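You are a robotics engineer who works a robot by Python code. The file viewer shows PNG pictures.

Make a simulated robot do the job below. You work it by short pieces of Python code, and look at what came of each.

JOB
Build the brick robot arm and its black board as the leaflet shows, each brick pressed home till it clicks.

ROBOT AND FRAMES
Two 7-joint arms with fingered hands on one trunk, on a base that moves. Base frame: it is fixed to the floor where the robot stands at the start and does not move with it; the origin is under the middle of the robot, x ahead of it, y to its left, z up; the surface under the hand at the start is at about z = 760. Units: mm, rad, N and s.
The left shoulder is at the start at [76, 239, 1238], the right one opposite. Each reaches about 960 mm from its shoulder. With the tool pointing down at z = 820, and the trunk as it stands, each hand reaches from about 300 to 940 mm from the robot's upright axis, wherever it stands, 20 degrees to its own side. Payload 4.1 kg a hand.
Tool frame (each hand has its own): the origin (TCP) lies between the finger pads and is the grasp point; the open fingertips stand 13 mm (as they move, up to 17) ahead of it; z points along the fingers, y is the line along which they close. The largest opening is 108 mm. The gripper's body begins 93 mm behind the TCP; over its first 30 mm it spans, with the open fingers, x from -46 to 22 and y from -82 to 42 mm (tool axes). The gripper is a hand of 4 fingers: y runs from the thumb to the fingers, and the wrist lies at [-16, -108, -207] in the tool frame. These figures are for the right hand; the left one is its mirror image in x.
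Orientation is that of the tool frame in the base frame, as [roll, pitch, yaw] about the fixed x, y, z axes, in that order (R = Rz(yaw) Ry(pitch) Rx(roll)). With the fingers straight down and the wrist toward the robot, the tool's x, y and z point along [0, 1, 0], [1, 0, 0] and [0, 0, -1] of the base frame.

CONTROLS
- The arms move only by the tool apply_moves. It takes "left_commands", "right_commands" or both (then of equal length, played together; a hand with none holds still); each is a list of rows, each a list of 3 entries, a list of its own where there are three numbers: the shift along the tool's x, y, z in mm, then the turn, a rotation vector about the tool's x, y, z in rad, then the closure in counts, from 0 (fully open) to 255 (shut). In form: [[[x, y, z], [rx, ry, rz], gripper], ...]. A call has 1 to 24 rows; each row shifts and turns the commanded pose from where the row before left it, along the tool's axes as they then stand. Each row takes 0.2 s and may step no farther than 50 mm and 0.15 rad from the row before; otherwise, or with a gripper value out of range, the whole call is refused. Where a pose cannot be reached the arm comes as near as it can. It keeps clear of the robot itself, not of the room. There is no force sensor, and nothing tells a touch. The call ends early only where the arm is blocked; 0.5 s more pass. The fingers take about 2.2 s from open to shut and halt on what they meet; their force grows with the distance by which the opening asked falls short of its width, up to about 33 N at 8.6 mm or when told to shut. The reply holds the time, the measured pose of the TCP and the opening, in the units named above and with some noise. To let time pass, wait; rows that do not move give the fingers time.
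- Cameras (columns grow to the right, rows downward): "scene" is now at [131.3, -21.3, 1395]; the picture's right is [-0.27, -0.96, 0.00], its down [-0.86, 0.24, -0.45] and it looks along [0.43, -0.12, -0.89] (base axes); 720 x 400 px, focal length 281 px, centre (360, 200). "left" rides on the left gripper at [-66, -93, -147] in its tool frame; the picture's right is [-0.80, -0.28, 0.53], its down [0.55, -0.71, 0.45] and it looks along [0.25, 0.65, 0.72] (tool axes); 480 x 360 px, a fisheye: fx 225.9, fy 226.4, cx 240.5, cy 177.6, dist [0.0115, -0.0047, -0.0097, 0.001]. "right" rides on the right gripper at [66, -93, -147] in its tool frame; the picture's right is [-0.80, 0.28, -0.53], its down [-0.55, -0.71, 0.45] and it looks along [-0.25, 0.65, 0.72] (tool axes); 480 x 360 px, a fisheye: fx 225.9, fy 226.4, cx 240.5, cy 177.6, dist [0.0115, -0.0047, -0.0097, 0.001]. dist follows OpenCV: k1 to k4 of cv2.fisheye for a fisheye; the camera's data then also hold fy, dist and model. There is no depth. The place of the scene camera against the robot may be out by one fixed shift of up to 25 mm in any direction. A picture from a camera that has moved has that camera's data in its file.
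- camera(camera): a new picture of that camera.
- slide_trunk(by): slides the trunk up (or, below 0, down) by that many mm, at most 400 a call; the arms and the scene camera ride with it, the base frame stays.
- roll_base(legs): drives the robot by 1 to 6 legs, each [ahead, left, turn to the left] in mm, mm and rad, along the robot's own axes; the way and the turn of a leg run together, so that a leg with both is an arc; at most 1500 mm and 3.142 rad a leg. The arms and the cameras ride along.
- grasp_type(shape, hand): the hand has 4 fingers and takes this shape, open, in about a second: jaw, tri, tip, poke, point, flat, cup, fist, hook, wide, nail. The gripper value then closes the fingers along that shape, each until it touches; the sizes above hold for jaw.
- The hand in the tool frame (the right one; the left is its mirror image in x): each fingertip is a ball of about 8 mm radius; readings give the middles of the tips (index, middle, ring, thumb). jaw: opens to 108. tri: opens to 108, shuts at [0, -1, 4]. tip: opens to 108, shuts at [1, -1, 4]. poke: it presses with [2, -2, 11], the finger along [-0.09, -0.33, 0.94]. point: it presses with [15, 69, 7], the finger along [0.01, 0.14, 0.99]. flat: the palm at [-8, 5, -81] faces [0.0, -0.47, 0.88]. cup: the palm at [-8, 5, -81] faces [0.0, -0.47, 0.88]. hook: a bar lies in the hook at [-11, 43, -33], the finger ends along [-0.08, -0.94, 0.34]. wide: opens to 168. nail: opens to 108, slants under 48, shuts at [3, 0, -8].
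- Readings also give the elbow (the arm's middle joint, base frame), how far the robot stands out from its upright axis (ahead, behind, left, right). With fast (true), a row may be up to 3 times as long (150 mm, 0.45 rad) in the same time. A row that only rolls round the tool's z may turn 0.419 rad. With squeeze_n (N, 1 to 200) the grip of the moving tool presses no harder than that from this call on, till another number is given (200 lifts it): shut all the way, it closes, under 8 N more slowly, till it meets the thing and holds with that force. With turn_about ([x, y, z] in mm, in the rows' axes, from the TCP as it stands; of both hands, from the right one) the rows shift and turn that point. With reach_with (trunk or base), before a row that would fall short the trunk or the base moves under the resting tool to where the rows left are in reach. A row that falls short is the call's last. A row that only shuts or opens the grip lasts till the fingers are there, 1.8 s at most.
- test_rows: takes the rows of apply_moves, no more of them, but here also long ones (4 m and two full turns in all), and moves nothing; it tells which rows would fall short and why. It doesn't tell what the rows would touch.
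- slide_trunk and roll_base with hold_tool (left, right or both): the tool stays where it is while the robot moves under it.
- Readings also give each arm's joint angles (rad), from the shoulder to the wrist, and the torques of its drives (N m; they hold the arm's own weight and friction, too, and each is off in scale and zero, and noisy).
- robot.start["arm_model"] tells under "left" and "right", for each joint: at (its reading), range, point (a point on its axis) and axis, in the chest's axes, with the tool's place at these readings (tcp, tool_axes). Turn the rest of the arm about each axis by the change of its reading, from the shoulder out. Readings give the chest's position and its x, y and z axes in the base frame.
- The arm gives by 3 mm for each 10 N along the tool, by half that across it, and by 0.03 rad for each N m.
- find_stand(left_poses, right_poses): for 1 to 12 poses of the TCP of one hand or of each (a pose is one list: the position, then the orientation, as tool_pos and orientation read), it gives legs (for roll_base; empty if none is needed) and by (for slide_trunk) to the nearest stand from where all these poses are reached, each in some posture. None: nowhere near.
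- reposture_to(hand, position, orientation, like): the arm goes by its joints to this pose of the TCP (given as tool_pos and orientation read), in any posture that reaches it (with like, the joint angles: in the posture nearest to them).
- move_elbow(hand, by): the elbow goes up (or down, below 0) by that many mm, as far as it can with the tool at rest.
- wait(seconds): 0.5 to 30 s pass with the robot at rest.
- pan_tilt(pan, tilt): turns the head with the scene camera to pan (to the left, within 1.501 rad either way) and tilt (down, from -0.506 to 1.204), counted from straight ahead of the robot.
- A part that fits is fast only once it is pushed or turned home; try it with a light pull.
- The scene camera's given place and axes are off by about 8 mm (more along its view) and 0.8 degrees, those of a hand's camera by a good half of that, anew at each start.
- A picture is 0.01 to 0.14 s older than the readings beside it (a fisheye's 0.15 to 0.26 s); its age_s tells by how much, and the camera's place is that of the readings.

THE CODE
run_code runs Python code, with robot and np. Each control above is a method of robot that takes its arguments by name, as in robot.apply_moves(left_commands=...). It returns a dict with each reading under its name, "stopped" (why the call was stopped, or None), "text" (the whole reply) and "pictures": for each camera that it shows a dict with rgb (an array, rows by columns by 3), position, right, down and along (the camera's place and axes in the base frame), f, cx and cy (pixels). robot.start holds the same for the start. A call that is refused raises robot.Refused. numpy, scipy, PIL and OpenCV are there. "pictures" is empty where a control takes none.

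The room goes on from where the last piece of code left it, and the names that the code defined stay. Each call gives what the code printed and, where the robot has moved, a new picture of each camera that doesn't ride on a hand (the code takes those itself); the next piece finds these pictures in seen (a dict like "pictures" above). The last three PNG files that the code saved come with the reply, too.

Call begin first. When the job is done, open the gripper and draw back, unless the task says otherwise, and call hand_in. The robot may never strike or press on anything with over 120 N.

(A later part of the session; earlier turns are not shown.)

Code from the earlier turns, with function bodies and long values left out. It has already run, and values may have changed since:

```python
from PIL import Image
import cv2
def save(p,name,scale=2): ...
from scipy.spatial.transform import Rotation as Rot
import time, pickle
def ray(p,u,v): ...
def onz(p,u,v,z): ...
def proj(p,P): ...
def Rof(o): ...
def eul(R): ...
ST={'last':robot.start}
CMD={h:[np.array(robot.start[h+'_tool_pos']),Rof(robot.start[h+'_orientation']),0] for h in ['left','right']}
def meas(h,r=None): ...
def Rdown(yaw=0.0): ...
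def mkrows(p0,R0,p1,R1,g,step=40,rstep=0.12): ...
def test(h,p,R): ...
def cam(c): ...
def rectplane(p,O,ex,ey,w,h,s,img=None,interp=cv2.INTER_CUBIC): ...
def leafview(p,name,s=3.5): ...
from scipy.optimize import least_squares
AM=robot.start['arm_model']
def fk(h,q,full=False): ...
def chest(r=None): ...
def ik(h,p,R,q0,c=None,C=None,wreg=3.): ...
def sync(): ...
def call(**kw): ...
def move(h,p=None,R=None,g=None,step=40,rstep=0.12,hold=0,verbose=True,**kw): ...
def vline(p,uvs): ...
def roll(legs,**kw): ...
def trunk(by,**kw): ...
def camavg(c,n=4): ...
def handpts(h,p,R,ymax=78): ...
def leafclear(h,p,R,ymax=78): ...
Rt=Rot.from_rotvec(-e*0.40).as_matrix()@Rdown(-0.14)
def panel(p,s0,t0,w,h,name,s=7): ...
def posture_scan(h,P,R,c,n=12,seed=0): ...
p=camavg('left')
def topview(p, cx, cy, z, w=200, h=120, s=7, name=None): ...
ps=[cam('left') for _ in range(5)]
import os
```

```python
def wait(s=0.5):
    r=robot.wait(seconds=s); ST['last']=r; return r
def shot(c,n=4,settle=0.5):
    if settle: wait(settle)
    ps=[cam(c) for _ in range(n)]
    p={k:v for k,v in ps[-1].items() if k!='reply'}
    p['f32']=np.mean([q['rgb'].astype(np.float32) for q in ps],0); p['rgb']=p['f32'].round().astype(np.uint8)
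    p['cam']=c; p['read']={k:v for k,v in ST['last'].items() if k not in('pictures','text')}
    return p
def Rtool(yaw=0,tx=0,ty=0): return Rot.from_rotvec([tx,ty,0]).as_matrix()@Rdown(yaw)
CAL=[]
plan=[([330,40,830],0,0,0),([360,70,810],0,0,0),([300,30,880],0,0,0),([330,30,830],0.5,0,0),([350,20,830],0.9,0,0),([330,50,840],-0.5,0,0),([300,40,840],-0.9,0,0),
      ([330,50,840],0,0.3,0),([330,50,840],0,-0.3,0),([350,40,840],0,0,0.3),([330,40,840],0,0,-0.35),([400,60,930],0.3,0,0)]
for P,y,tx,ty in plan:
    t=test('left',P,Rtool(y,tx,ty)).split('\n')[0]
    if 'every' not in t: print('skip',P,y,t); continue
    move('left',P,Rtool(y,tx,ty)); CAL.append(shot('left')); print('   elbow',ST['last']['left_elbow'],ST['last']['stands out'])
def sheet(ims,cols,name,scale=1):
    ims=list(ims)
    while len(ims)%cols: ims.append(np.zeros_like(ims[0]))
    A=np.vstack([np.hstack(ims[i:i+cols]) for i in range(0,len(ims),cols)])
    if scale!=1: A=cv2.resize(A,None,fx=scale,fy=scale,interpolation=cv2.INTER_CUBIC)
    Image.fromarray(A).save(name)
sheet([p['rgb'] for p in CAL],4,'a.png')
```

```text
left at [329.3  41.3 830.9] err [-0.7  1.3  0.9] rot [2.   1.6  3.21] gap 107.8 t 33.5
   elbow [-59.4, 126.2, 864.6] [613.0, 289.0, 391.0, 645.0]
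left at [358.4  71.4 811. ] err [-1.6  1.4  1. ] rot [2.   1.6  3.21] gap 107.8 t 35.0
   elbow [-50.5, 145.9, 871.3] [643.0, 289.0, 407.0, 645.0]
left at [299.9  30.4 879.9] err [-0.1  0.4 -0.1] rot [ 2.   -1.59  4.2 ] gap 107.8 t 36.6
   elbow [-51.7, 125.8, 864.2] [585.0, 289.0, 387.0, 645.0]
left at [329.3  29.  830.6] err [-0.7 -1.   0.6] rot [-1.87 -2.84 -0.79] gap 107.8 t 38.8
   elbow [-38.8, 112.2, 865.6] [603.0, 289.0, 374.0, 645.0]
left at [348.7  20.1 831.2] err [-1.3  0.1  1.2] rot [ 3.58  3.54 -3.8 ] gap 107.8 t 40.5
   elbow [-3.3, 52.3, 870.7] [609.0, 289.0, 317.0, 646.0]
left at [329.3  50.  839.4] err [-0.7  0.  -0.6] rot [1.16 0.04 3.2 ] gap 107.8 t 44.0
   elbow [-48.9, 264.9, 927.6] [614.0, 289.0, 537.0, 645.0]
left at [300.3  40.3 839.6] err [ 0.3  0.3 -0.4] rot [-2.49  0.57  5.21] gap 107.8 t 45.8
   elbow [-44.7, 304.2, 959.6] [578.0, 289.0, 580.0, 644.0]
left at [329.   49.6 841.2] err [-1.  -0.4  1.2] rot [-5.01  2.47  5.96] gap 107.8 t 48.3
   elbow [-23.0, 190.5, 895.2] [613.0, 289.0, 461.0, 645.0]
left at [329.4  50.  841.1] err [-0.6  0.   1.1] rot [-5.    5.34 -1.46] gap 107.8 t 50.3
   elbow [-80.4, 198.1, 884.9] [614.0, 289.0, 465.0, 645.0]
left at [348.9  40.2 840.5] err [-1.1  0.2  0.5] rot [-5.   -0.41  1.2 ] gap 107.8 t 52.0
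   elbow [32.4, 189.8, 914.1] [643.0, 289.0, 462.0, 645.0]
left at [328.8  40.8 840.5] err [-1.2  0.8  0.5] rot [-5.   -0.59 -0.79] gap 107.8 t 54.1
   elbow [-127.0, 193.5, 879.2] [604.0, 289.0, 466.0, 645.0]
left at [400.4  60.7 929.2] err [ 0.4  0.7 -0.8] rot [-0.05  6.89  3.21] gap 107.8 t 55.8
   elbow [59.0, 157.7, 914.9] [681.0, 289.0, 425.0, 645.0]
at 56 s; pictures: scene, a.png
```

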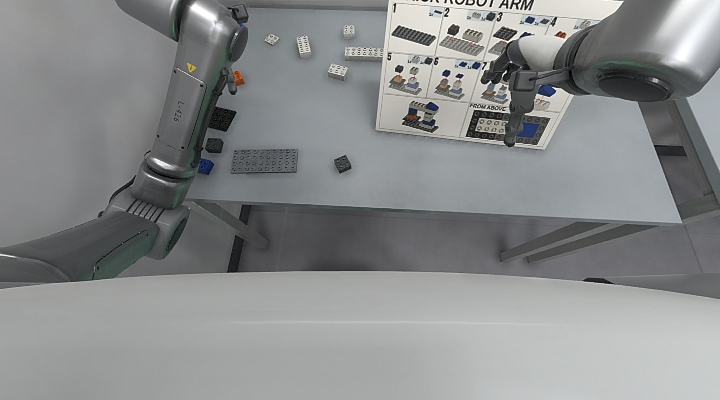

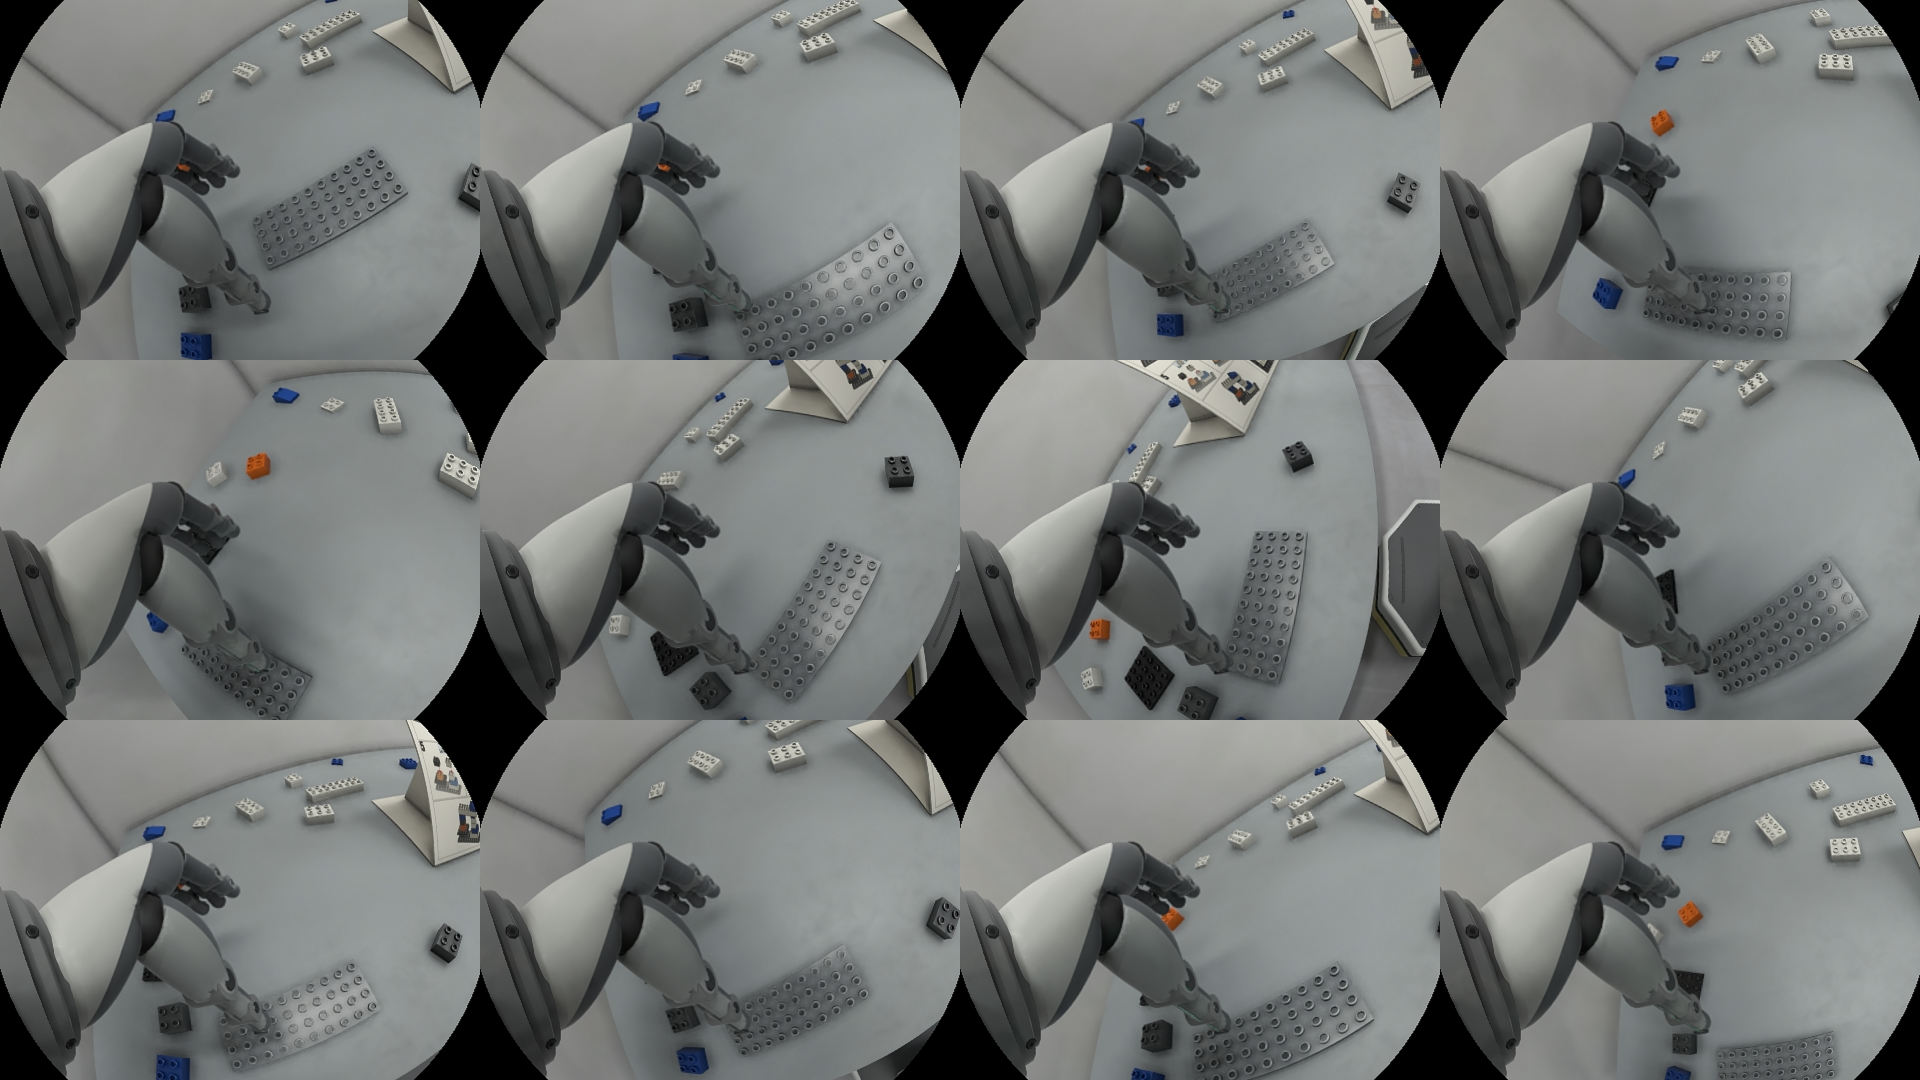

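```python
sheet([topview(p,290,20,769,w=260,h=180,s=1.8) for p in CAL],4,'a.png')
for p in CAL[:3]: print(p['read']['left_tool_pos'],p['read']['time_s'],p['read']['left_fingertips'])
# nominal camera mounts
def camT(p): 
    R=np.c_[p['right'],p['down'],p['along']]; U,_,Vt=np.linalg.svd(R); return np.array(p['position'],float),U@Vt
A=[];B=[]
for p in CAL:
    t,Rc=camT(p); pt,Rt_=meas('left',p['read']); A.append(Rt_.T@(t-pt)); B.append(Rt_.T@Rc)
print(np.mean(A,0),np.std(A,0)); Rn=Rot.from_matrix(B).mean(); print(Rn.as_matrix(), np.std((Rot.from_matrix(B)*Rn.inv()).as_rotvec(),0)*1000)
NOM={'left':(np.mean(A,0),Rn.as_matrix())}
```

```text
[329.3, 41.3, 831.0] 34.0 [[-8.9, 60.4, 3.8], [9.4, 61.9, 3.5], [28.7, 62.5, 0.9], [7.4, -61.3, 2.3]]
[358.5, 71.3, 810.9] 35.6 [[-8.9, 60.4, 3.8], [9.4, 61.9, 3.5], [28.7, 62.5, 0.9], [7.4, -61.3, 2.3]]
[300.1, 30.6, 879.9] 37.1 [[-8.9, 60.4, 3.8], [9.4, 61.9, 3.5], [28.7, 62.5, 0.9], [7.4, -61.3, 2.3]]
[ -66.16  -92.53 -147.89] [0.83 0.76 0.81]
[[-0.8   0.55  0.25]
 [-0.28 -0.71  0.65]
 [ 0.53  0.45  0.72]] [1.31 1.16 1.04]
at 56 s; pictures: a.png
```

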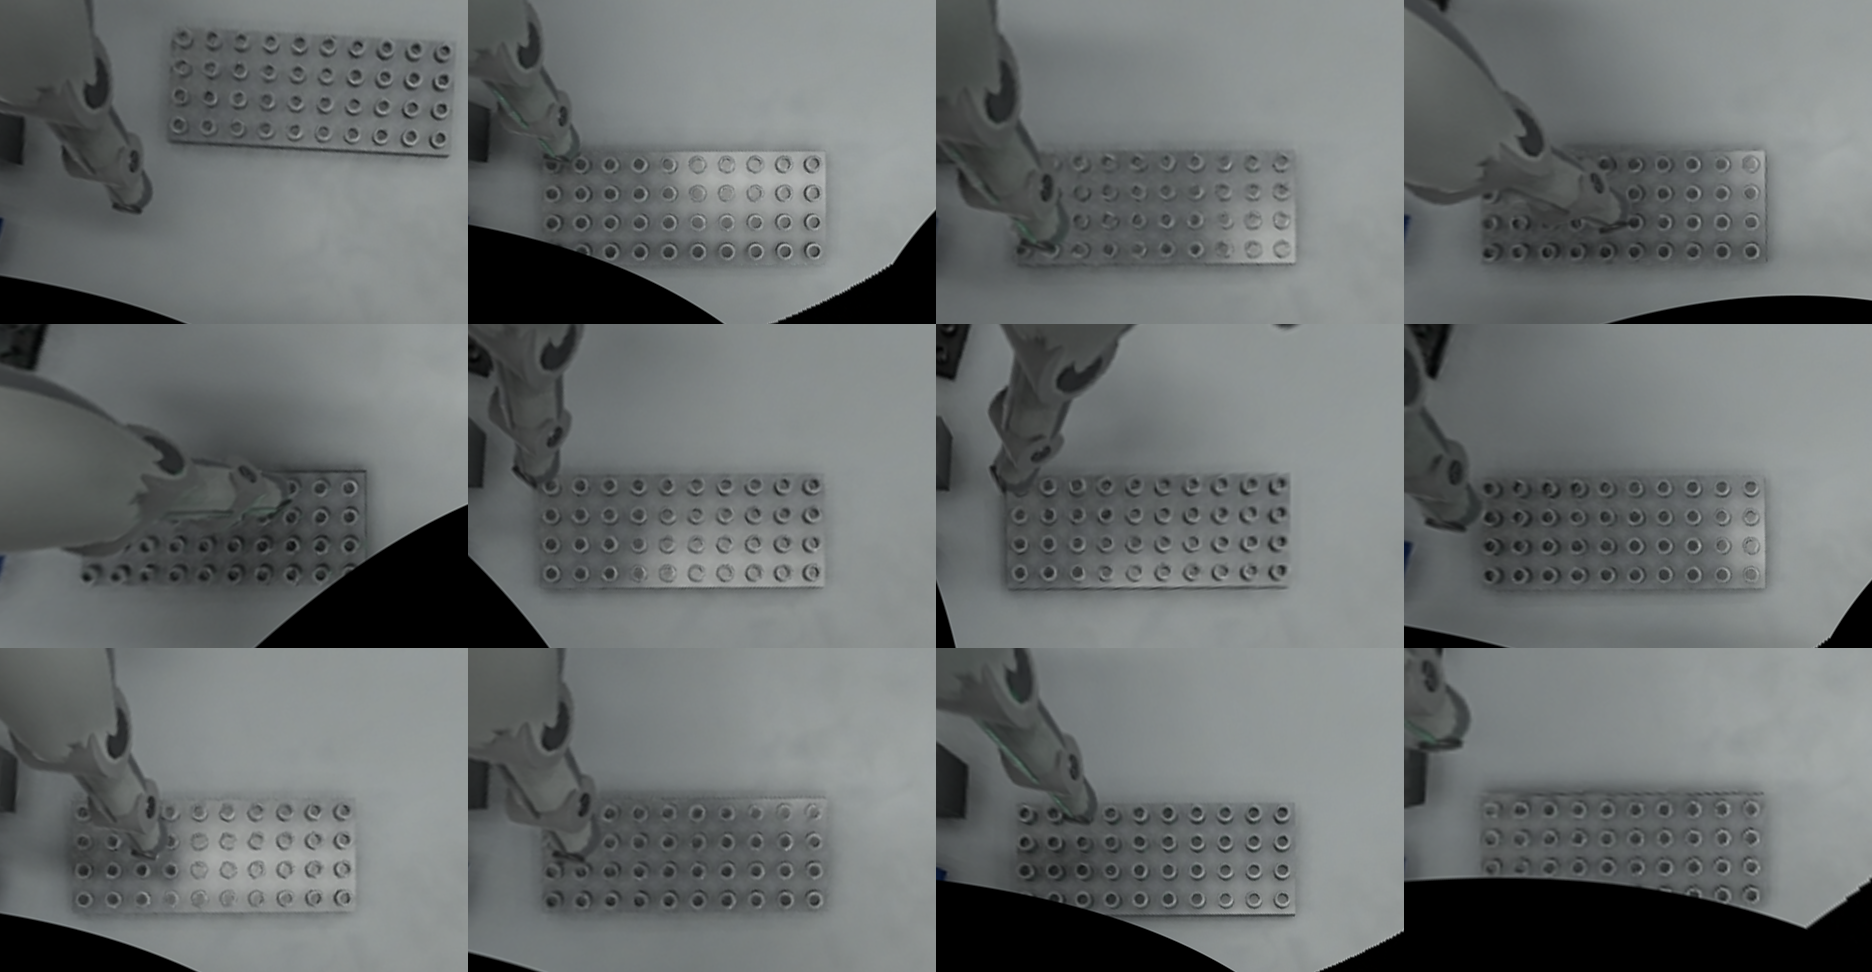

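```python
lib=r'''
import numpy as np, cv2
from scipy.spatial.transform import Rotation as Rot
from PIL import Image
SH=dict(ro=4.7,ri=3.1,hs=4.5,hd=4.5)
NL=20
def projc(K,Q):
    x,y,z=Q[...,0],Q[...,1],Q[...,2]
    if K.get('model')=='fisheye':
        r=np.hypot(x,y); th=np.arctan2(r,z); k=K['dist']; t2=th*th
        s=th*(1+t2*(k[0]+t2*(k[1]+t2*(k[2]+t2*k[3]))))/np.maximum(r,1e-9)
        return np.stack([K['cx']+K['f']*x*s,K['cy']+K['fy']*y*s],-1)
    return np.stack([K['cx']+K['f']*x/z,K['cy']+K['f']*y/z],-1)
def subdiv(P,n=4):
    P=np.asarray(P,float); Q=np.roll(P,-1,0); t=np.arange(n)[None,:,None]/n
    return (P[:,None]*(1-t)+Q[:,None]*t).reshape(-1,3)
NA=24; ANG=np.arange(NA)*2*np.pi/NA; CIR=np.c_[np.cos(ANG),np.sin(ANG),0*ANG]
def faces(o):
    a=o['nx']*8-0.1; b=o['ny']*8-0.1; H=o['H']
    if o.get('slope'):
        x1=-a+o.get('flat',15.9); h=o.get('lip',3.4); nn=np.array([H-h,0,a-x1]); nn=nn/np.linalg.norm(nn)
        return [([(-a,-b,H),(x1,-b,H),(x1,b,H),(-a,b,H)],(0,0,1),1),([(x1,-b,H),(a,-b,h),(a,b,h),(x1,b,H)],nn,16),
          ([(a,-b,0),(a,b,0),(a,b,h),(a,-b,h)],(1,0,0),2),([(-a,-b,0),(-a,b,0),(-a,b,H),(-a,-b,H)],(-1,0,0),3),
          ([(-a,b,0),(a,b,0),(a,b,h),(x1,b,H),(-a,b,H)],(0,1,0),4),([(-a,-b,0),(a,-b,0),(a,-b,h),(x1,-b,H),(-a,-b,H)],(0,-1,0),5)]
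    return [([(-a,-b,H),(a,-b,H),(a,b,H),(-a,b,H)],(0,0,1),1),([(a,-b,0),(a,b,0),(a,b,H),(a,-b,H)],(1,0,0),2),([(-a,-b,0),(-a,b,0),(-a,b,H),(-a,-b,H)],(-1,0,0),3),
      ([(-a,b,0),(a,b,0),(a,b,H),(-a,b,H)],(0,1,0),4),([(-a,-b,0),(a,-b,0),(a,-b,H),(-a,-b,H)],(0,-1,0),5),([(-a,-b,0),(a,-b,0),(a,b,0),(-a,b,0)],(0,0,-1),17)]
def studs(o):
    xs=(np.arange(o['nx'])-(o['nx']-1)/2)*16; ys=(np.arange(o['ny'])-(o['ny']-1)/2)*16
    if o.get('slope'): xs=xs[:1]
    return np.array([(x,y,o['H']) for x in xs for y in ys])
def draw(L,K,tc,Rc,o,roi,ss,off=0,sh=None):
    sh=sh or SH
    R=Rc.T@o['R']; t=Rc.T@(o['p']-tc); eye=-R.T@t
    def px(P):
        uv=projc(K,P@R.T+t); return (uv-np.array(roi[:2])+0.5)*ss-0.5
    def fill(uv,l,convex=False):
        cv2.fillPoly(L,[np.round(uv*16).astype(np.int32)],int(l+off),cv2.LINE_8,4)
    for P,n,l in faces(o)[::-1]:
        if (eye-np.array(P[0]))@np.array(n)>0: fill(px(subdiv(P,2+max(o['nx'],2))),l)
    S=studs(o); S=S[np.argsort(-np.linalg.norm(S-eye,axis=1))]
    z=np.array([0,0,1.])
    OB=px(S[:,None]+CIR*sh['ro']); OT=px(S[:,None]+CIR*sh['ro']+z*sh['hs']); IT=px(S[:,None]+CIR*sh['ri']+z*sh['hs']); IB=px(S[:,None]+CIR*sh['ri']+z*(sh['hs']-sh['hd']))
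    for i,s in enumerate(S):
        if eye[2]<o['H']: break
        fill(cv2.convexHull(np.r_[OB[i],OT[i]].astype(np.float32))[:,0],7)
        fill(OT[i],6); fill(IT[i],11)
        ar,I=cv2.intersectConvexConvex(IT[i].astype(np.float32),IB[i].astype(np.float32))
        if ar>1 and I is not None: fill(I[:,0],15)
def corners(o,m=0):
    a=o['nx']*8+m; b=o['ny']*8+m
    P=np.array([(x,y,z) for x in np.linspace(-a,a,5) for y in (-b,0,b) for z in (-m,o['H']+SH['hs']+m)]); return P@o['R'].T+o['p']
def getroi(K,tc,Rc,objs,shape,m=6):
    uv=projc(K,(np.vstack([corners(o) for o in objs])-tc)@Rc)
    x0,y0=np.maximum(np.floor(uv.min(0)-m),0).astype(int); x1,y1=np.minimum(np.ceil(uv.max(0)+m),[shape[1],shape[0]]).astype(int)
    return [int(x0),int(y0),int(x1),int(y1)]
def render(K,tc,Rc,objs,roi,ss=5,sh=None):
    L=np.zeros(((roi[3]-roi[1])*ss,(roi[2]-roi[0])*ss),np.uint8)
    for i,o in enumerate(objs): draw(L,K,tc,Rc,o,roi,ss,i*NL,sh)
    return L
def down(A,ss,sig):
    A=cv2.resize(A,(A.shape[1]//ss,A.shape[0]//ss),interpolation=cv2.INTER_AREA)
    return cv2.GaussianBlur(A,(0,0),sig) if sig>0 else A
def hp(A,W,s):
    if not s: return A
    Wb=cv2.GaussianBlur(W,(0,0),s)+1e-4
    if A.ndim==3: return A-cv2.GaussianBlur(A*W[...,None],(0,0),s).reshape(A.shape)/Wb[...,None]
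    return A-cv2.GaussianBlur(A*W,(0,0),s)/Wb
class View:
    def __init__(s,p,objs,tc,Rc,focus=None,mask=None,ss=5,sig=None,hps=2.5,band=3):
        s.p=p; s.ss=ss; s.sig=sig or {'left':0.6,'right':0.9,'scene':0.45}[p['cam']]; s.hps=hps; s.band=band
        s.focus=list(range(len(objs))) if focus is None else focus
        s.roi=getroi(p,tc,Rc,[objs[i] for i in s.focus],p['rgb'].shape,8); r=s.roi
        s.ok=r[2]-r[0]>12 and r[3]-r[1]>12
        if not s.ok: return
        s.I=np.sqrt(p['f32'][r[1]:r[3],r[0]:r[2]]+4).astype(np.float32)*16
        s.M=np.ones(s.I.shape[:2],np.float32) if mask is None else mask[r[1]:r[3],r[0]:r[2]].astype(np.float32)
        s.rw=np.ones_like(s.M)
    def prep(s,objs,tc,Rc,sh=None):
        L=render(s.p,tc,Rc,objs,s.roi,s.ss,sh); labs=np.nonzero(np.bincount(L.ravel()))[0]
        fg=down(np.isin((L//NL),s.focus).astype(np.float32)*(L>0),s.ss,0)>0.3
        k=2*s.band+1; s.W=cv2.dilate(fg.astype(np.uint8),cv2.getStructuringElement(cv2.MORPH_ELLIPSE,(k,k))).astype(np.float32)*s.M
        s.sel=s.W>0
        if s.sel.sum()<60: s.n=0; return False
        s.n=int(s.sel.sum())
        B=[down((L==l).astype(np.float32),s.ss,s.sig) for l in labs]
        A=np.stack([hp(b,s.W,s.hps)[s.sel] for b in B],1); s.Ih=hp(s.I,s.W,s.hps); y=s.Ih[s.sel]
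        w=np.ones(len(y))
        for it in range(3):
            Aw=A*w[:,None]; c=np.linalg.solve(Aw.T@A+0.02*np.eye(A.shape[1]),Aw.T@y); r=y-A@c
            e=np.sqrt((r**2).mean(1)); sc=max(np.median(e)*2.5,1.5); w=1/(1+(e/sc)**2)
        s.lut=np.zeros((256,3),np.float32); s.lut[labs]=c; s.w=w; s.sc=sc; s.L=L
        s.r2=1-((r**2).sum()/(y**2).sum()); s.r=r
        return True
    def syn(s,objs,tc,Rc,sh=None):
        L=render(s.p,tc,Rc,objs,s.roi,s.ss,sh); return down(cv2.LUT(cv2.merge([L,L,L]),s.lut.reshape(1,256,3)),s.ss,s.sig)
    def pred(s,objs,tc,Rc,sh=None): return hp(s.syn(objs,tc,Rc,sh),s.W,s.hps)[s.sel]
def gn(views,build,x0,steps,iters=6,prior=None,free=None,verbose=False,maxstep=4,tol=0.06):
    """build(x,i)->(objs,tc,Rc,sh)"""
    x=np.array(x0,float); steps=np.array(steps,float); n=len(x)
    for it in range(iters):
        H=np.zeros((n,n)); g=np.zeros(n)
        for i,v in enumerate(views):
            if not v.ok or not v.prep(*build(x,i)): v.r2=0; continue
            idx=list(range(n)) if free is None else free(i); J=[]
            for j in idx:
                d=np.zeros(n); d[j]=steps[j]
                J.append(((v.pred(*build(x+d,i))-v.pred(*build(x-d,i)))/2).ravel())
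            J=np.array(J).T; w=np.repeat(v.w,3)/v.sc**2/6
            H[np.ix_(idx,idx)]+=(J*w[:,None]).T@J; g[idx]+=(J*w[:,None]).T@v.r.ravel()
        if prior is not None:
            mu,sd=prior; pw=(steps/np.array(sd))**2; H+=np.diag(pw); g+=pw*(np.array(mu)-x)/steps
        H+=1e-4*np.eye(n)
        dx=np.linalg.solve(H,g)*1.2; m=np.abs(dx).max()
        if m>maxstep: dx*=maxstep/m
        x+=dx*steps
        if verbose: print(it,np.round(x,3),np.round([v.r2 for v in views],2))
        if m<tol: break
    return x,np.sqrt(np.diag(np.linalg.inv(H)))*steps
def overlay(p,tc,Rc,objs,focus=None,size=480,roi=None,gamma=0.7,m=10):
    roi=roi or getroi(p,tc,Rc,objs if focus is None else [objs[i] for i in focus],p['rgb'].shape,m)
    w=roi[2]-roi[0]; h=roi[3]-roi[1]
    if w<4 or h<4: return np.zeros((size,2*size,3),np.uint8)
    ss=max(1,int(np.ceil(size/max(w,h))))
    I=p['f32'][roi[1]:roi[3],roi[0]:roi[2]]; I=np.clip(I/max(np.percentile(I,99.5),1),0,1)**gamma*255
    I=np.clip(cv2.resize(I.astype(np.float32),None,fx=ss,fy=ss,interpolation=cv2.INTER_CUBIC),0,255).astype(np.uint8)
    L=render(p,tc,Rc,objs,roi,ss); L[L%NL==15]-=4
    E=np.zeros(L.shape,bool); E[1:]|=L[1:]!=L[:-1]; E[:,1:]|=L[:,1:]!=L[:,:-1]
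    O=I.copy(); O[E]=(0.35*O[E]+0.65*np.array([0,255,0])).astype(np.uint8)
    out=np.zeros((size,2*size,3),np.uint8); f=size/max(I.shape[:2])
    for k,A in enumerate([I,O]):
        A=cv2.resize(A,(int(A.shape[1]*f),int(A.shape[0]*f)),interpolation=cv2.INTER_AREA); out[:A.shape[0],k*size:k*size+A.shape[1]]=A
    return out
def Rz(a): return Rot.from_euler('z',a).as_matrix()
def RV(v): return Rot.from_rotvec(v).as_matrix()
'''
open('lib.py','w').write(lib); exec(lib)
# hand mask (open jaw) from the calibration pictures
poly=np.array([(0,335),(85,370),(150,310),(300,236),(360,240),(378,262),(440,286),(484,330),(480,358),(452,376),(410,394),(450,475),(476,510),(478,535),(520,552),(548,596),(542,632),(505,634),(490,614),(452,608),(430,578),(375,575),(355,548),(285,492),(240,570),(170,625),(130,720),(0,720)])/2
def circmask():
    M=np.zeros((360,480),np.uint8); cv2.circle(M,(240,178),236,1,-1); return M
MOPEN={'left':circmask()}; cv2.fillPoly(MOPEN['left'],[poly.astype(np.int32)],0)
BASE=dict(nx=10,ny=4,H=6.4,p=np.array([265,29.5,758.]),R=Rz(-np.pi/2))
t0=time.time(); ims=[];XS=[]
for p in CAL[1:]:
    tc,Rc=camT(p); v=View(p,[BASE],tc,Rc,mask=MOPEN['left'])
    def build(x,i): return [dict(BASE,p=x[:3],R=Rz(x[3]))],tc,Rc,None
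    v.sig=1.2; x,sd=gn([v],build,[265,29.5,758,-np.pi/2],[.5,.5,1,.008],iters=5,prior=([265,29.5,758,-np.pi/2],[10,10,3,.1]))
    v.sig=.6; x,sd=gn([v],build,x,[.3,.3,.6,.005],iters=6); XS.append(x)
    print(x[:3],round(x[3],4),sd,round(v.r2,2),round(time.time()-t0,1)); ims.append(overlay(p,tc,Rc,build(x,0)[0]))
sheet(ims[:6],2,'a.png')
```

```text
[264.66  30.39 760.07] -1.565 [0.02 0.02 0.07 0.  ] 0.43 2.2
[265.47  29.46 760.82] -1.5646 [0.05 0.06 0.18 0.  ] 0.39 3.9
[264.6   29.24 760.77] -1.5641 [0.03 0.04 0.09 0.  ] 0.63 5.2
[265.31  27.67 760.31] -1.5668 [0.05 0.05 0.11 0.  ] 0.71 6.4
[265.76  31.05 760.44] -1.5625 [0.03 0.02 0.08 0.  ] 0.54 8.5
[266.4   31.45 759.27] -1.5598 [0.03 0.02 0.07 0.  ] 0.68 9.8
[264.79  29.25 759.91] -1.5638 [0.02 0.03 0.07 0.  ] 0.63 11.2
[265.38  30.89 757.45] -1.5614 [0.03 0.03 0.1  0.  ] 0.42 12.7
[264.64  29.98 761.37] -1.5645 [0.03 0.03 0.09 0.  ] 0.66 14.5
[265.13  29.51 757.24] -1.5655 [0.02 0.02 0.05 0.  ] 0.73 15.2
[266.43  29.27 758.94] -1.5654 [0.05 0.05 0.17 0.  ] 0.62 16.1
at 56 s; pictures: a.png
```

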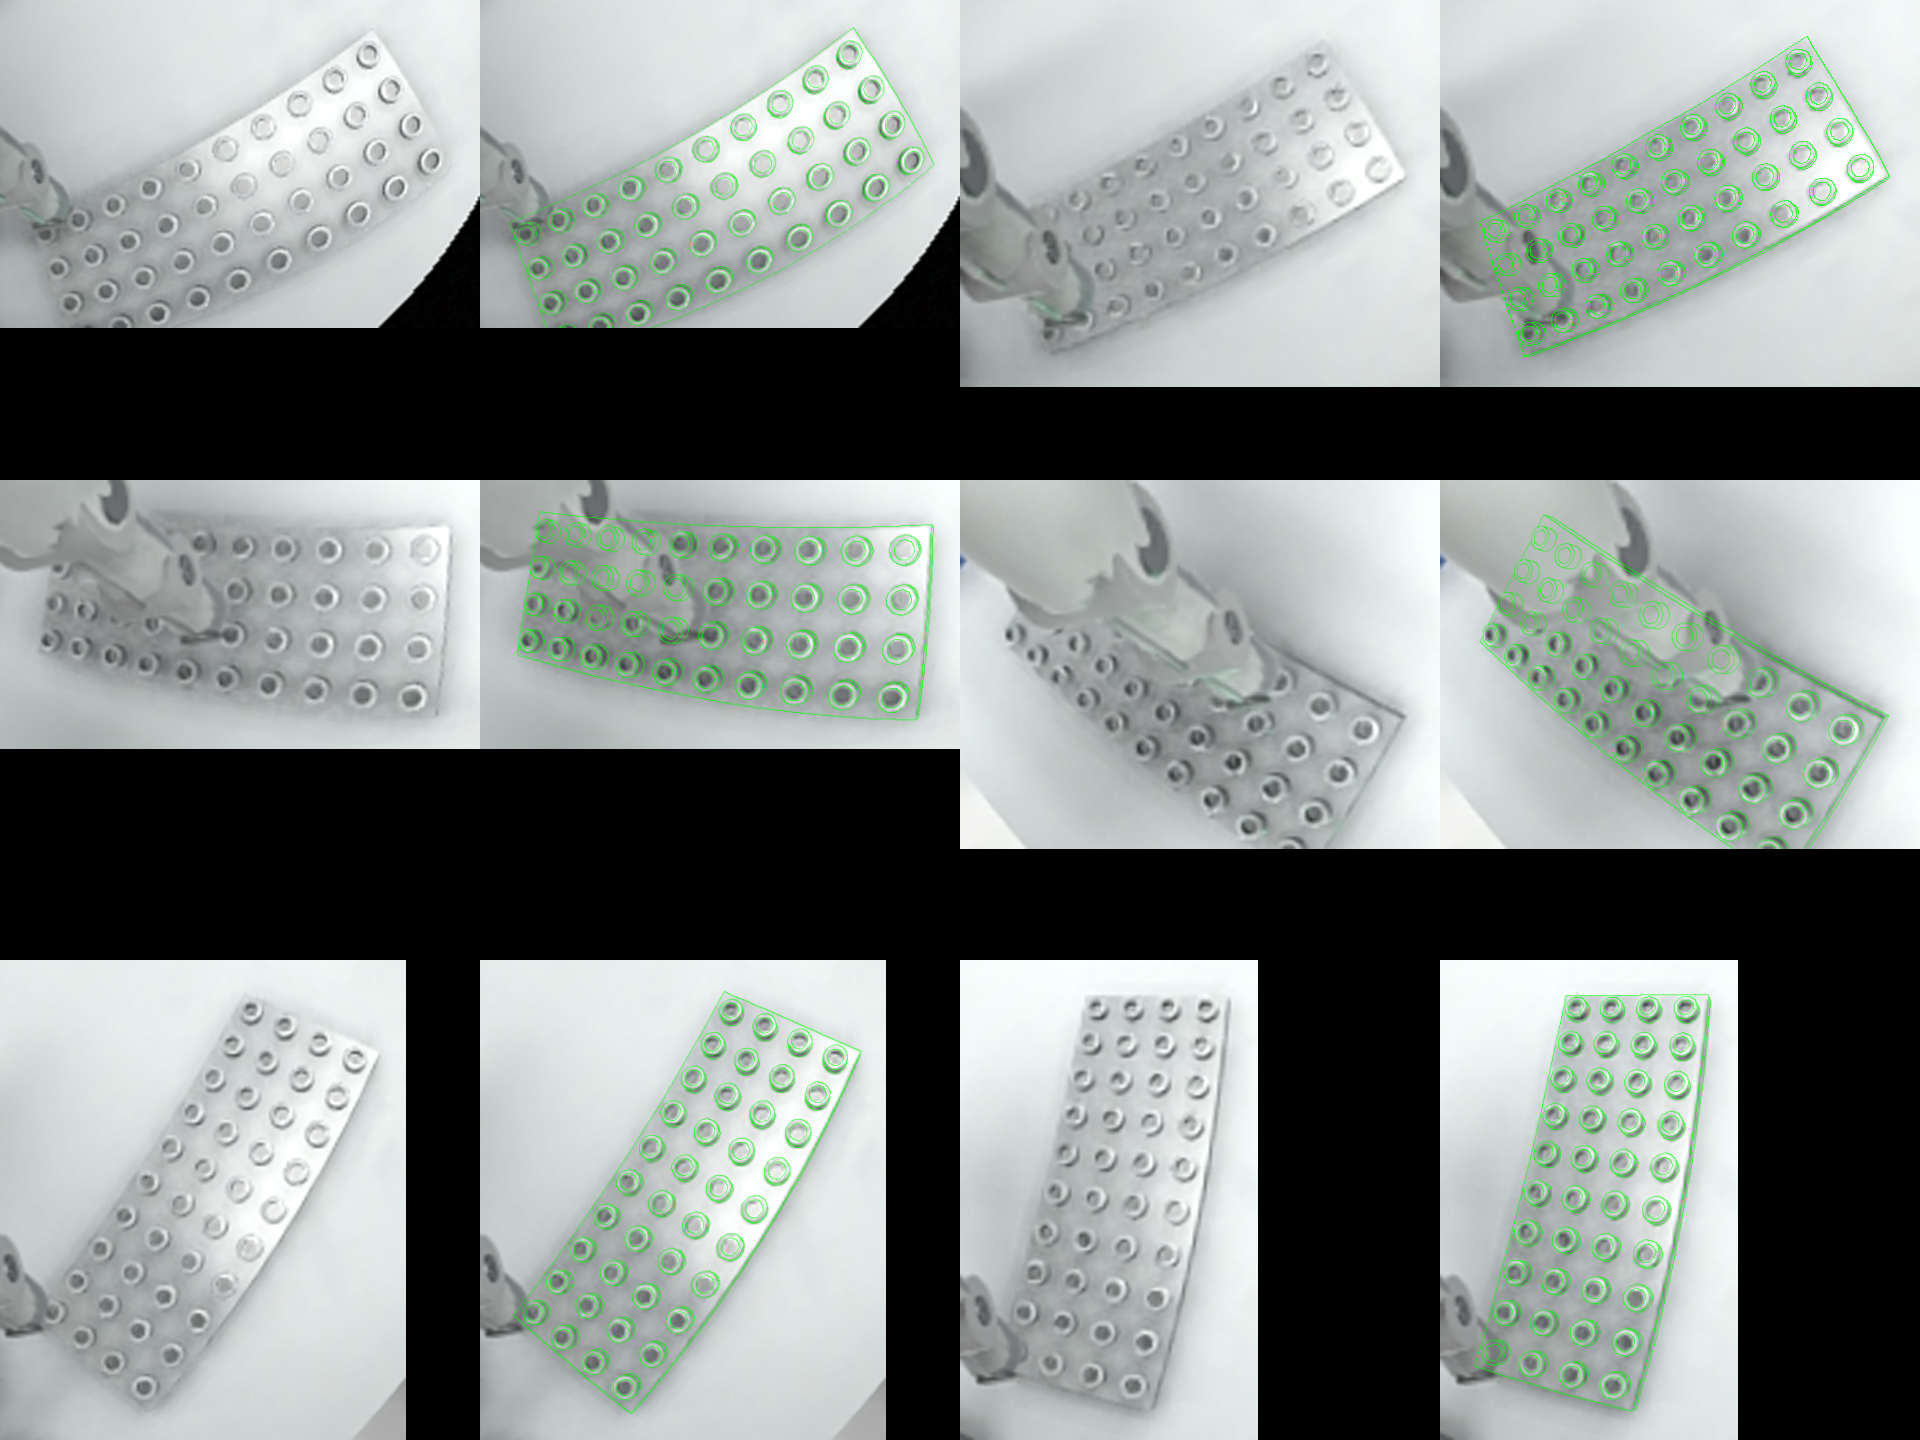

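```python
use=[0,2,3,4,5,6,8,9]
Ps=[CAL[1+i] for i in use]; views=[View(p,[BASE],*camT(p),mask=MOPEN['left']) for p in Ps]
def build(x,i):
    y=x[5+4*i:9+4*i]; H=x[4]
    return [dict(BASE,H=H,p=y[:3]+[0,0,6.4-H+4.5-x[2]],R=Rz(y[3]))],*camT(Ps[i]),dict(ro=x[0],ri=x[1],hs=x[2],hd=x[3])
x0=np.r_[4.7,3.1,4.5,4.5,6.4,np.concatenate([XS[i] for i in use])]
st=np.r_[.2,.2,.4,.5,.8,np.tile([.3,.3,.6,.005],len(use))]
t0=time.time()
x,sd=gn(views,build,x0,st,iters=7,free=lambda i:list(range(5))+list(range(5+4*i,9+4*i)))
print(x[:5],sd[:5],[round(v.r2,2) for v in views],time.time()-t0)
print(x[5:].reshape(-1,4))
```

```text
[4.5  2.85 4.5  2.77 5.81] [0.01 0.01 0.04 0.04 0.1 ] [np.float64(0.48), np.float64(0.67), np.float64(0.75), np.float64(0.56), np.float64(0.7), np.float64(0.68), np.float64(0.71), np.float64(0.76)] 17.94723629951477
[[264.67  30.34 760.06  -1.57]
 [264.64  29.14 760.67  -1.56]
 [265.38  27.58 760.27  -1.57]
 [265.67  31.09 760.36  -1.56]
 [266.29  31.54 759.32  -1.56]
 [264.76  29.24 759.68  -1.56]
 [264.65  29.95 761.13  -1.56]
 [265.11  29.5  757.04  -1.57]]
at 56 s; pictures: none, as the robot has not moved
```

```python
SH.update(ro=4.5,ri=2.85,hs=4.5,hd=2.8)
def pseudo(p,o0,mask,x4):
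    tc,Rc=camT(p); v=View(p,[dict(o0,p=x4[:3],R=Rz(x4[3]))],tc,Rc,mask=mask)
    def build(x,i): return [dict(o0,p=x[:3],R=RV([x[4],x[5],0])@Rz(x[3]))],tc,Rc,None
    x0=np.r_[x4,0,0]; x,sd=gn([v],build,x0,[.3,.3,.6,.005,.015,.015],iters=6,prior=(x0,[5,5,5,.1,.02,.02]))
    o=build(x,0)[0][0]; S=studs(o)+[0,0,4.5]; uv=projc(p,(S@o['R'].T+o['p']-tc)@Rc)
    ok=np.array([0<=u<479 and 0<=w<359 and mask[int(w),int(u)]>0 for u,w in uv])
    return S[ok],uv[ok],x,v.r2
OBS=[]
for p,x4 in zip(CAL[1:],XS):
    S,uv,x,r2=pseudo(p,BASE,MOPEN['left'],x4); OBS.append((p,S,uv)); print(len(S),x[:3],x[3:]*1000,round(r2,2))
def toolT(p,src):
    h=p['cam']; tn,Rn=NOM[h]
    if src=='read': return meas(h,p['read'])
    tc,Rc=camT(p); R=Rc@Rn.T; t=tc-R@tn
    if src=='cam': return t,R
    t2,R2=meas(h,p['read']); return (t+t2)/2,Rot.from_matrix([R,R2]).mean().as_matrix()
def handeye(OBS,src,x0=None):
    h=OBS[0][0]['cam']; tn,Rn=NOM[h]; n=len(OBS)
    def f(x):
        r=[]
        for i,(p,S,uv) in enumerate(OBS):
            t,R=toolT(p,src); d=x[10+6*i:16+6*i]
            R=RV(d[3:]/1000)@R; t=t+d[:3]
            tc=t+R@(tn+x[:3]); Rc=R@RV(x[3:6]/1000)@Rn
            P=S@Rz(x[9]).T+x[6:9]
            r.append(((projc(p,(P-tc)@Rc)-uv)/0.3).ravel()); r.append(d[:3]/0.5); r.append(d[3:]/1.0)
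        r.append(x[:3]/4); r.append(x[3:6]/8)
        return np.concatenate(r)
    s=least_squares(f,np.r_[np.zeros(6),265,29.5,760,-1.564,np.zeros(6*n)] if x0 is None else x0)
    sd=np.sqrt(np.diag(np.linalg.inv(s.jac.T@s.jac)))
    print(src,'cost',round(s.cost,1),'dt',s.x[:3],'dr',s.x[3:6],'plate',s.x[6:9],round(s.x[9],4),'sd',sd[:9]); print('  noise',s.x[10:].reshape(-1,6).std(0))
    return s.x
HE={src:handeye(OBS,src) for src in ['cam','read','both']}
```

```text
38 [264.81  30.34 760.06] [-1566.32     1.02   -17.12] 0.49
32 [265.43  29.63 760.21] [-1562.2     10.26    11.22] 0.41
26 [264.79  29.27 760.57] [-1566.14     5.84   -16.75] 0.68
22 [265.46  27.77 760.21] [-1568.89     8.45   -13.1 ] 0.76
39 [265.61  31.1  760.56] [-1561.49     9.16     3.57] 0.57
39 [266.52  31.44 758.8 ] [-1562.17    -7.91    -6.5 ] 0.7
39 [264.83  29.2  759.78] [-1565.41    -1.61    -8.8 ] 0.69
36 [265.27  31.01 757.86] [-1559.45    10.67   -18.14] 0.47
35 [264.76  30.05 760.93] [-1566.4      9.75   -13.02] 0.72
37 [265.25  29.54 756.91] [-1565.86     1.27    -6.78] 0.76
33 [266.54  29.4  758.22] [-1568.22    13.17   -15.37] 0.66
cam cost 41.0 dt [-0.62  4.44  0.65] dr [ 8.25 -0.99 -0.12] plate [267.6   29.17 758.55] -1.5645 sd [0.59 0.6  0.83 1.66 1.3  3.83 0.38 0.44 0.81]
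  noise [0.41 0.4  0.71 0.26 0.31 0.8 ]
read cost 29.9 dt [-0.51  4.53 -0.41] dr [ 6.79 -1.8  -2.28] plate [267.85  29.08 759.63] -1.5622 sd [0.59 0.6  0.83 1.66 1.3  3.82 0.38 0.44 0.81]
  noise [0.39 0.39 0.42 0.14 0.2  0.79]
both cost 27.0 dt [-0.57  4.48  0.12] dr [ 7.52 -1.39 -1.2 ] plate [267.72  29.12 759.09] -1.5634 sd [0.59 0.6  0.83 1.66 1.3  3.82 0.38 0.44 0.81]
  noise [0.26 0.25 0.46 0.19 0.21 0.76]
at 56 s; pictures: none, as the robot has not moved
```

```python
x=HE['both']; MOUNT={'left':(NOM['left'][0]+x[:3],RV(x[3:6]/1000)@NOM['left'][1])}
BASE['p']=x[6:9].copy(); BASE['R']=Rz(x[9])
def camC(p):
    if p['cam'] not in MOUNT: return camT(p)
    t,R=toolT(p,'both'); a,B=MOUNT[p['cam']]; return t+R@a,R@B
def shape(h,s):
    r=robot.grasp_type(shape=s,hand=h); ST['last']=r; CMD[h][2]=0; return r
def grip(h,g,**kw):
    r=call(**{h+'_commands':[[[0,0,0],[0,0,0],int(g)]]},**kw); CMD[h][2]=g; return r
move('left',[380,20,900],Rdown(0))
ims=[];TIPS={}
for s in ['jaw','tri','tip','nail']:
    shape('left',s)
    for g in [0,100,140,180,210,255]:
        if g: grip('left',g)
        r=wait(0.5); print(s,g,r['left_finger_gap'],r['left_fingertips']); TIPS[s,g]=r['left_fingertips']
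        if g in(140,180,255): ims.append(cam('left')['rgb'][90:330,100:340])
    grip('left',0)
sheet(ims,6,'a.png',1.3)
```

```text
left at [380.5  19.8 899.9] err [ 0.5 -0.2 -0.1] rot [ 1.    0.59 -0.8 ] gap 107.8 t 57.4
jaw 0 107.8 [[-8.9, 60.4, 3.8], [9.4, 61.9, 3.5], [28.7, 62.5, 0.9], [7.4, -61.3, 2.3]]
jaw 100 65.1 [[-7.6, 40.2, 3.2], [10.4, 40.2, 4.5], [26.5, 41.4, 0.6], [3.5, -39.8, 2.4]]
jaw 140 49.3 [[-7.5, 32.5, 4.8], [9.9, 32.0, 4.1], [26.9, 32.2, 0.6], [2.8, -33.1, 2.8]]
jaw 180 31.0 [[-8.9, 22.7, 3.7], [10.4, 22.8, 3.7], [27.8, 23.9, 0.4], [1.9, -24.0, 2.2]]
jaw 210 20.6 [[-7.9, 17.5, 3.4], [10.3, 17.1, 3.6], [28.0, 17.9, 0.7], [0.7, -18.1, 2.9]]
jaw 255 0.0 [[-9.5, 6.3, 4.8], [9.8, -6.3, -0.7], [27.0, 5.3, -0.5], [-2.6, 1.0, -0.3]]
tri 0 105.5 [[-9.1, 61.3, 4.3], [9.6, 62.3, 3.8], [26.9, -7.2, -59.3], [6.9, -61.1, 1.8]]
tri 100 65.3 [[-9.1, 40.1, 3.6], [8.8, 41.3, 4.5], [27.2, -6.8, -58.9], [4.5, -41.1, 2.8]]
tri 140 48.9 [[-9.7, 32.0, 3.5], [9.8, 32.0, 3.8], [26.7, -7.1, -59.3], [3.4, -33.0, 2.9]]
tri 180 30.1 [[-9.9, 23.0, 4.5], [9.2, 23.9, 4.4], [27.0, -7.3, -60.0], [1.5, -25.1, 3.2]]
tri 210 18.9 [[-9.3, 16.6, 4.3], [9.0, 16.2, 4.5], [27.0, -7.8, -59.9], [0.7, -17.5, 2.7]]
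tri 255 0.0 [[-12.9, 4.6, 4.8], [10.4, -10.3, -4.6], [27.1, -8.6, -66.3], [-2.5, 3.7, 0.3]]
tip 0 99.8 [[-0.9, 60.9, 2.7], [9.4, -4.0, -51.1], [26.5, -8.6, -60.3], [7.4, -61.3, 2.3]]
tip 100 66.3 [[-0.3, 39.1, 3.8], [9.4, -4.0, -51.1], [26.5, -8.6, -60.3], [3.9, -41.1, 3.1]]
tip 140 48.8 [[0.6, 32.2, 3.6], [9.4, -4.0, -51.1], [26.5, -8.6, -60.3], [2.5, -32.6, 3.0]]
tip 180 31.7 [[-0.7, 23.2, 4.3], [9.0, -5.1, -50.2], [26.5, -8.6, -60.3], [1.4, -24.3, 2.9]]
tip 210 17.3 [[-0.2, 17.8, 4.6], [9.4, -4.4, -51.0], [27.2, -8.8, -59.2], [1.0, -18.6, 3.2]]
tip 255 0.0 [[-1.4, 4.1, 4.6], [8.7, -4.4, -57.2], [26.3, -5.9, -64.8], [-0.8, -6.1, 3.0]]
nail 0 100.0 [[0.2, 60.5, 3.2], [9.3, -3.1, -51.3], [27.0, -8.1, -60.8], [7.0, -61.1, 2.0]]
nail 100 65.5 [[0.9, 40.2, 1.6], [8.8, -4.1, -51.1], [27.0, -6.6, -59.0], [4.3, -40.9, 0.3]]
nail 140 48.2 [[0.4, 30.8, -8.6], [9.9, -4.1, -51.1], [27.0, -6.6, -59.0], [1.9, -33.1, -8.4]]
nail 180 32.0 [[-2.0, 24.0, -8.1], [8.9, -4.1, -51.2], [27.2, -6.8, -59.5], [0.6, -24.0, -8.6]]
nail 210 18.7 [[-2.2, 16.7, -6.9], [8.9, -4.0, -50.5], [26.4, -6.8, -59.7], [-1.1, -17.9, -8.4]]
nail 255 0.0 [[-4.0, 3.4, -8.1], [9.2, -3.9, -58.8], [27.1, -6.7, -67.9], [-3.4, -4.7, -10.2]]
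at 105 s; pictures: scene, a.png
```

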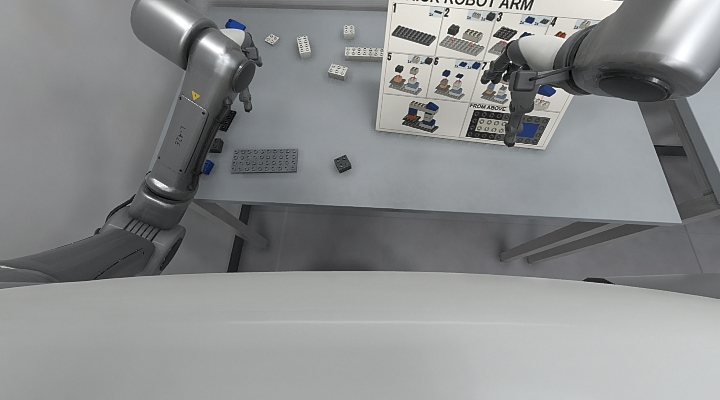

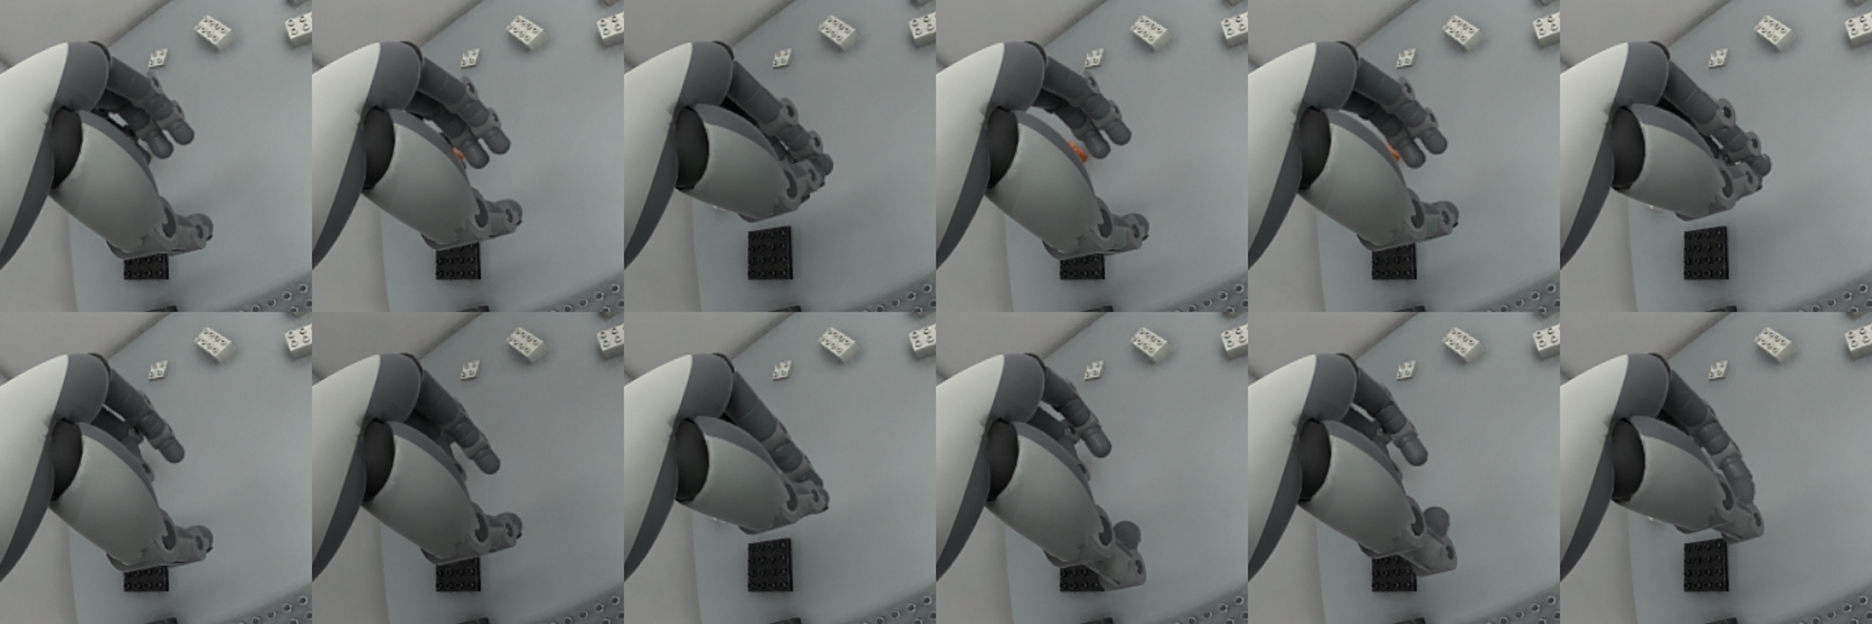

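```python
shape('left','tri')
SUR=[]
for P,y in [([420,190,900],-0.0),([560,150,900],0),([600,0,900],0.0)]:
    t=test('left',P,Rdown(y)).split('\n')[0]
    if 'every' not in t: print('skip',P,t); continue
    move('left',P,Rdown(y)); SUR.append(shot('left')); print('   elbow',ST['last']['left_elbow'],ST['last']['stands out'])
def pc(p):
    q=dict(p); tc,Rc=camC(p); q['position']=tc; q['right'],q['down'],q['along']=Rc.T; return q
def topgrid(p,cx,cy,z,w,h,s):
    im=topview(pc(p),cx,cy,z,w,h,s).copy()
    for X in range(int(np.ceil((cx-h/2)/100))*100,int(cx+h/2)+1,100):
        v=int((cx+h/2-X)*s); cv2.line(im,(0,v),(15,v),(255,255,0),1); cv2.putText(im,str(X),(16,v+4),0,0.4,(255,255,0))
    for Y in range(int(np.ceil((cy-w/2)/100))*100,int(cy+w/2)+1,100):
        u=int((cy+w/2-Y)*s); cv2.line(im,(u,0),(u,15),(255,255,0),1); cv2.putText(im,str(Y),(u-10,28),0,0.4,(255,255,0))
    return im
Image.fromarray(topgrid(SUR[0],400,50,779,500,450,2)).save('a.png')
Image.fromarray(topgrid(SUR[1],650,50,779,500,350,2)).save('b.png')
Image.fromarray(topgrid(SUR[2],650,-300,779,700,350,2)).save('c.png')
```

```text
left at [418.2 191.  898. ] err [-1.8  1.  -2. ] rot [-1.    0.59  1.2 ] gap 104.2 t 107.8
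   elbow [10.8, 252.6, 944.2] [703.0, 289.0, 527.0, 644.0]
left at [559.4 149.2 901.1] err [-0.6 -0.8  1.1] rot [-1.    2.59  1.2 ] gap 104.2 t 109.7
   elbow [131.5, 200.7, 991.7] [844.0, 289.0, 472.0, 645.0]
left at [600.5   0.7 899.8] err [ 0.5  0.7 -0.2] rot [-1.    0.59  1.2 ] gap 104.2 t 111.6
   elbow [176.4, 109.3, 1001.3] [884.0, 289.0, 379.0, 645.0]
at 112 s; pictures: scene, a.png, b.png, c.png
```

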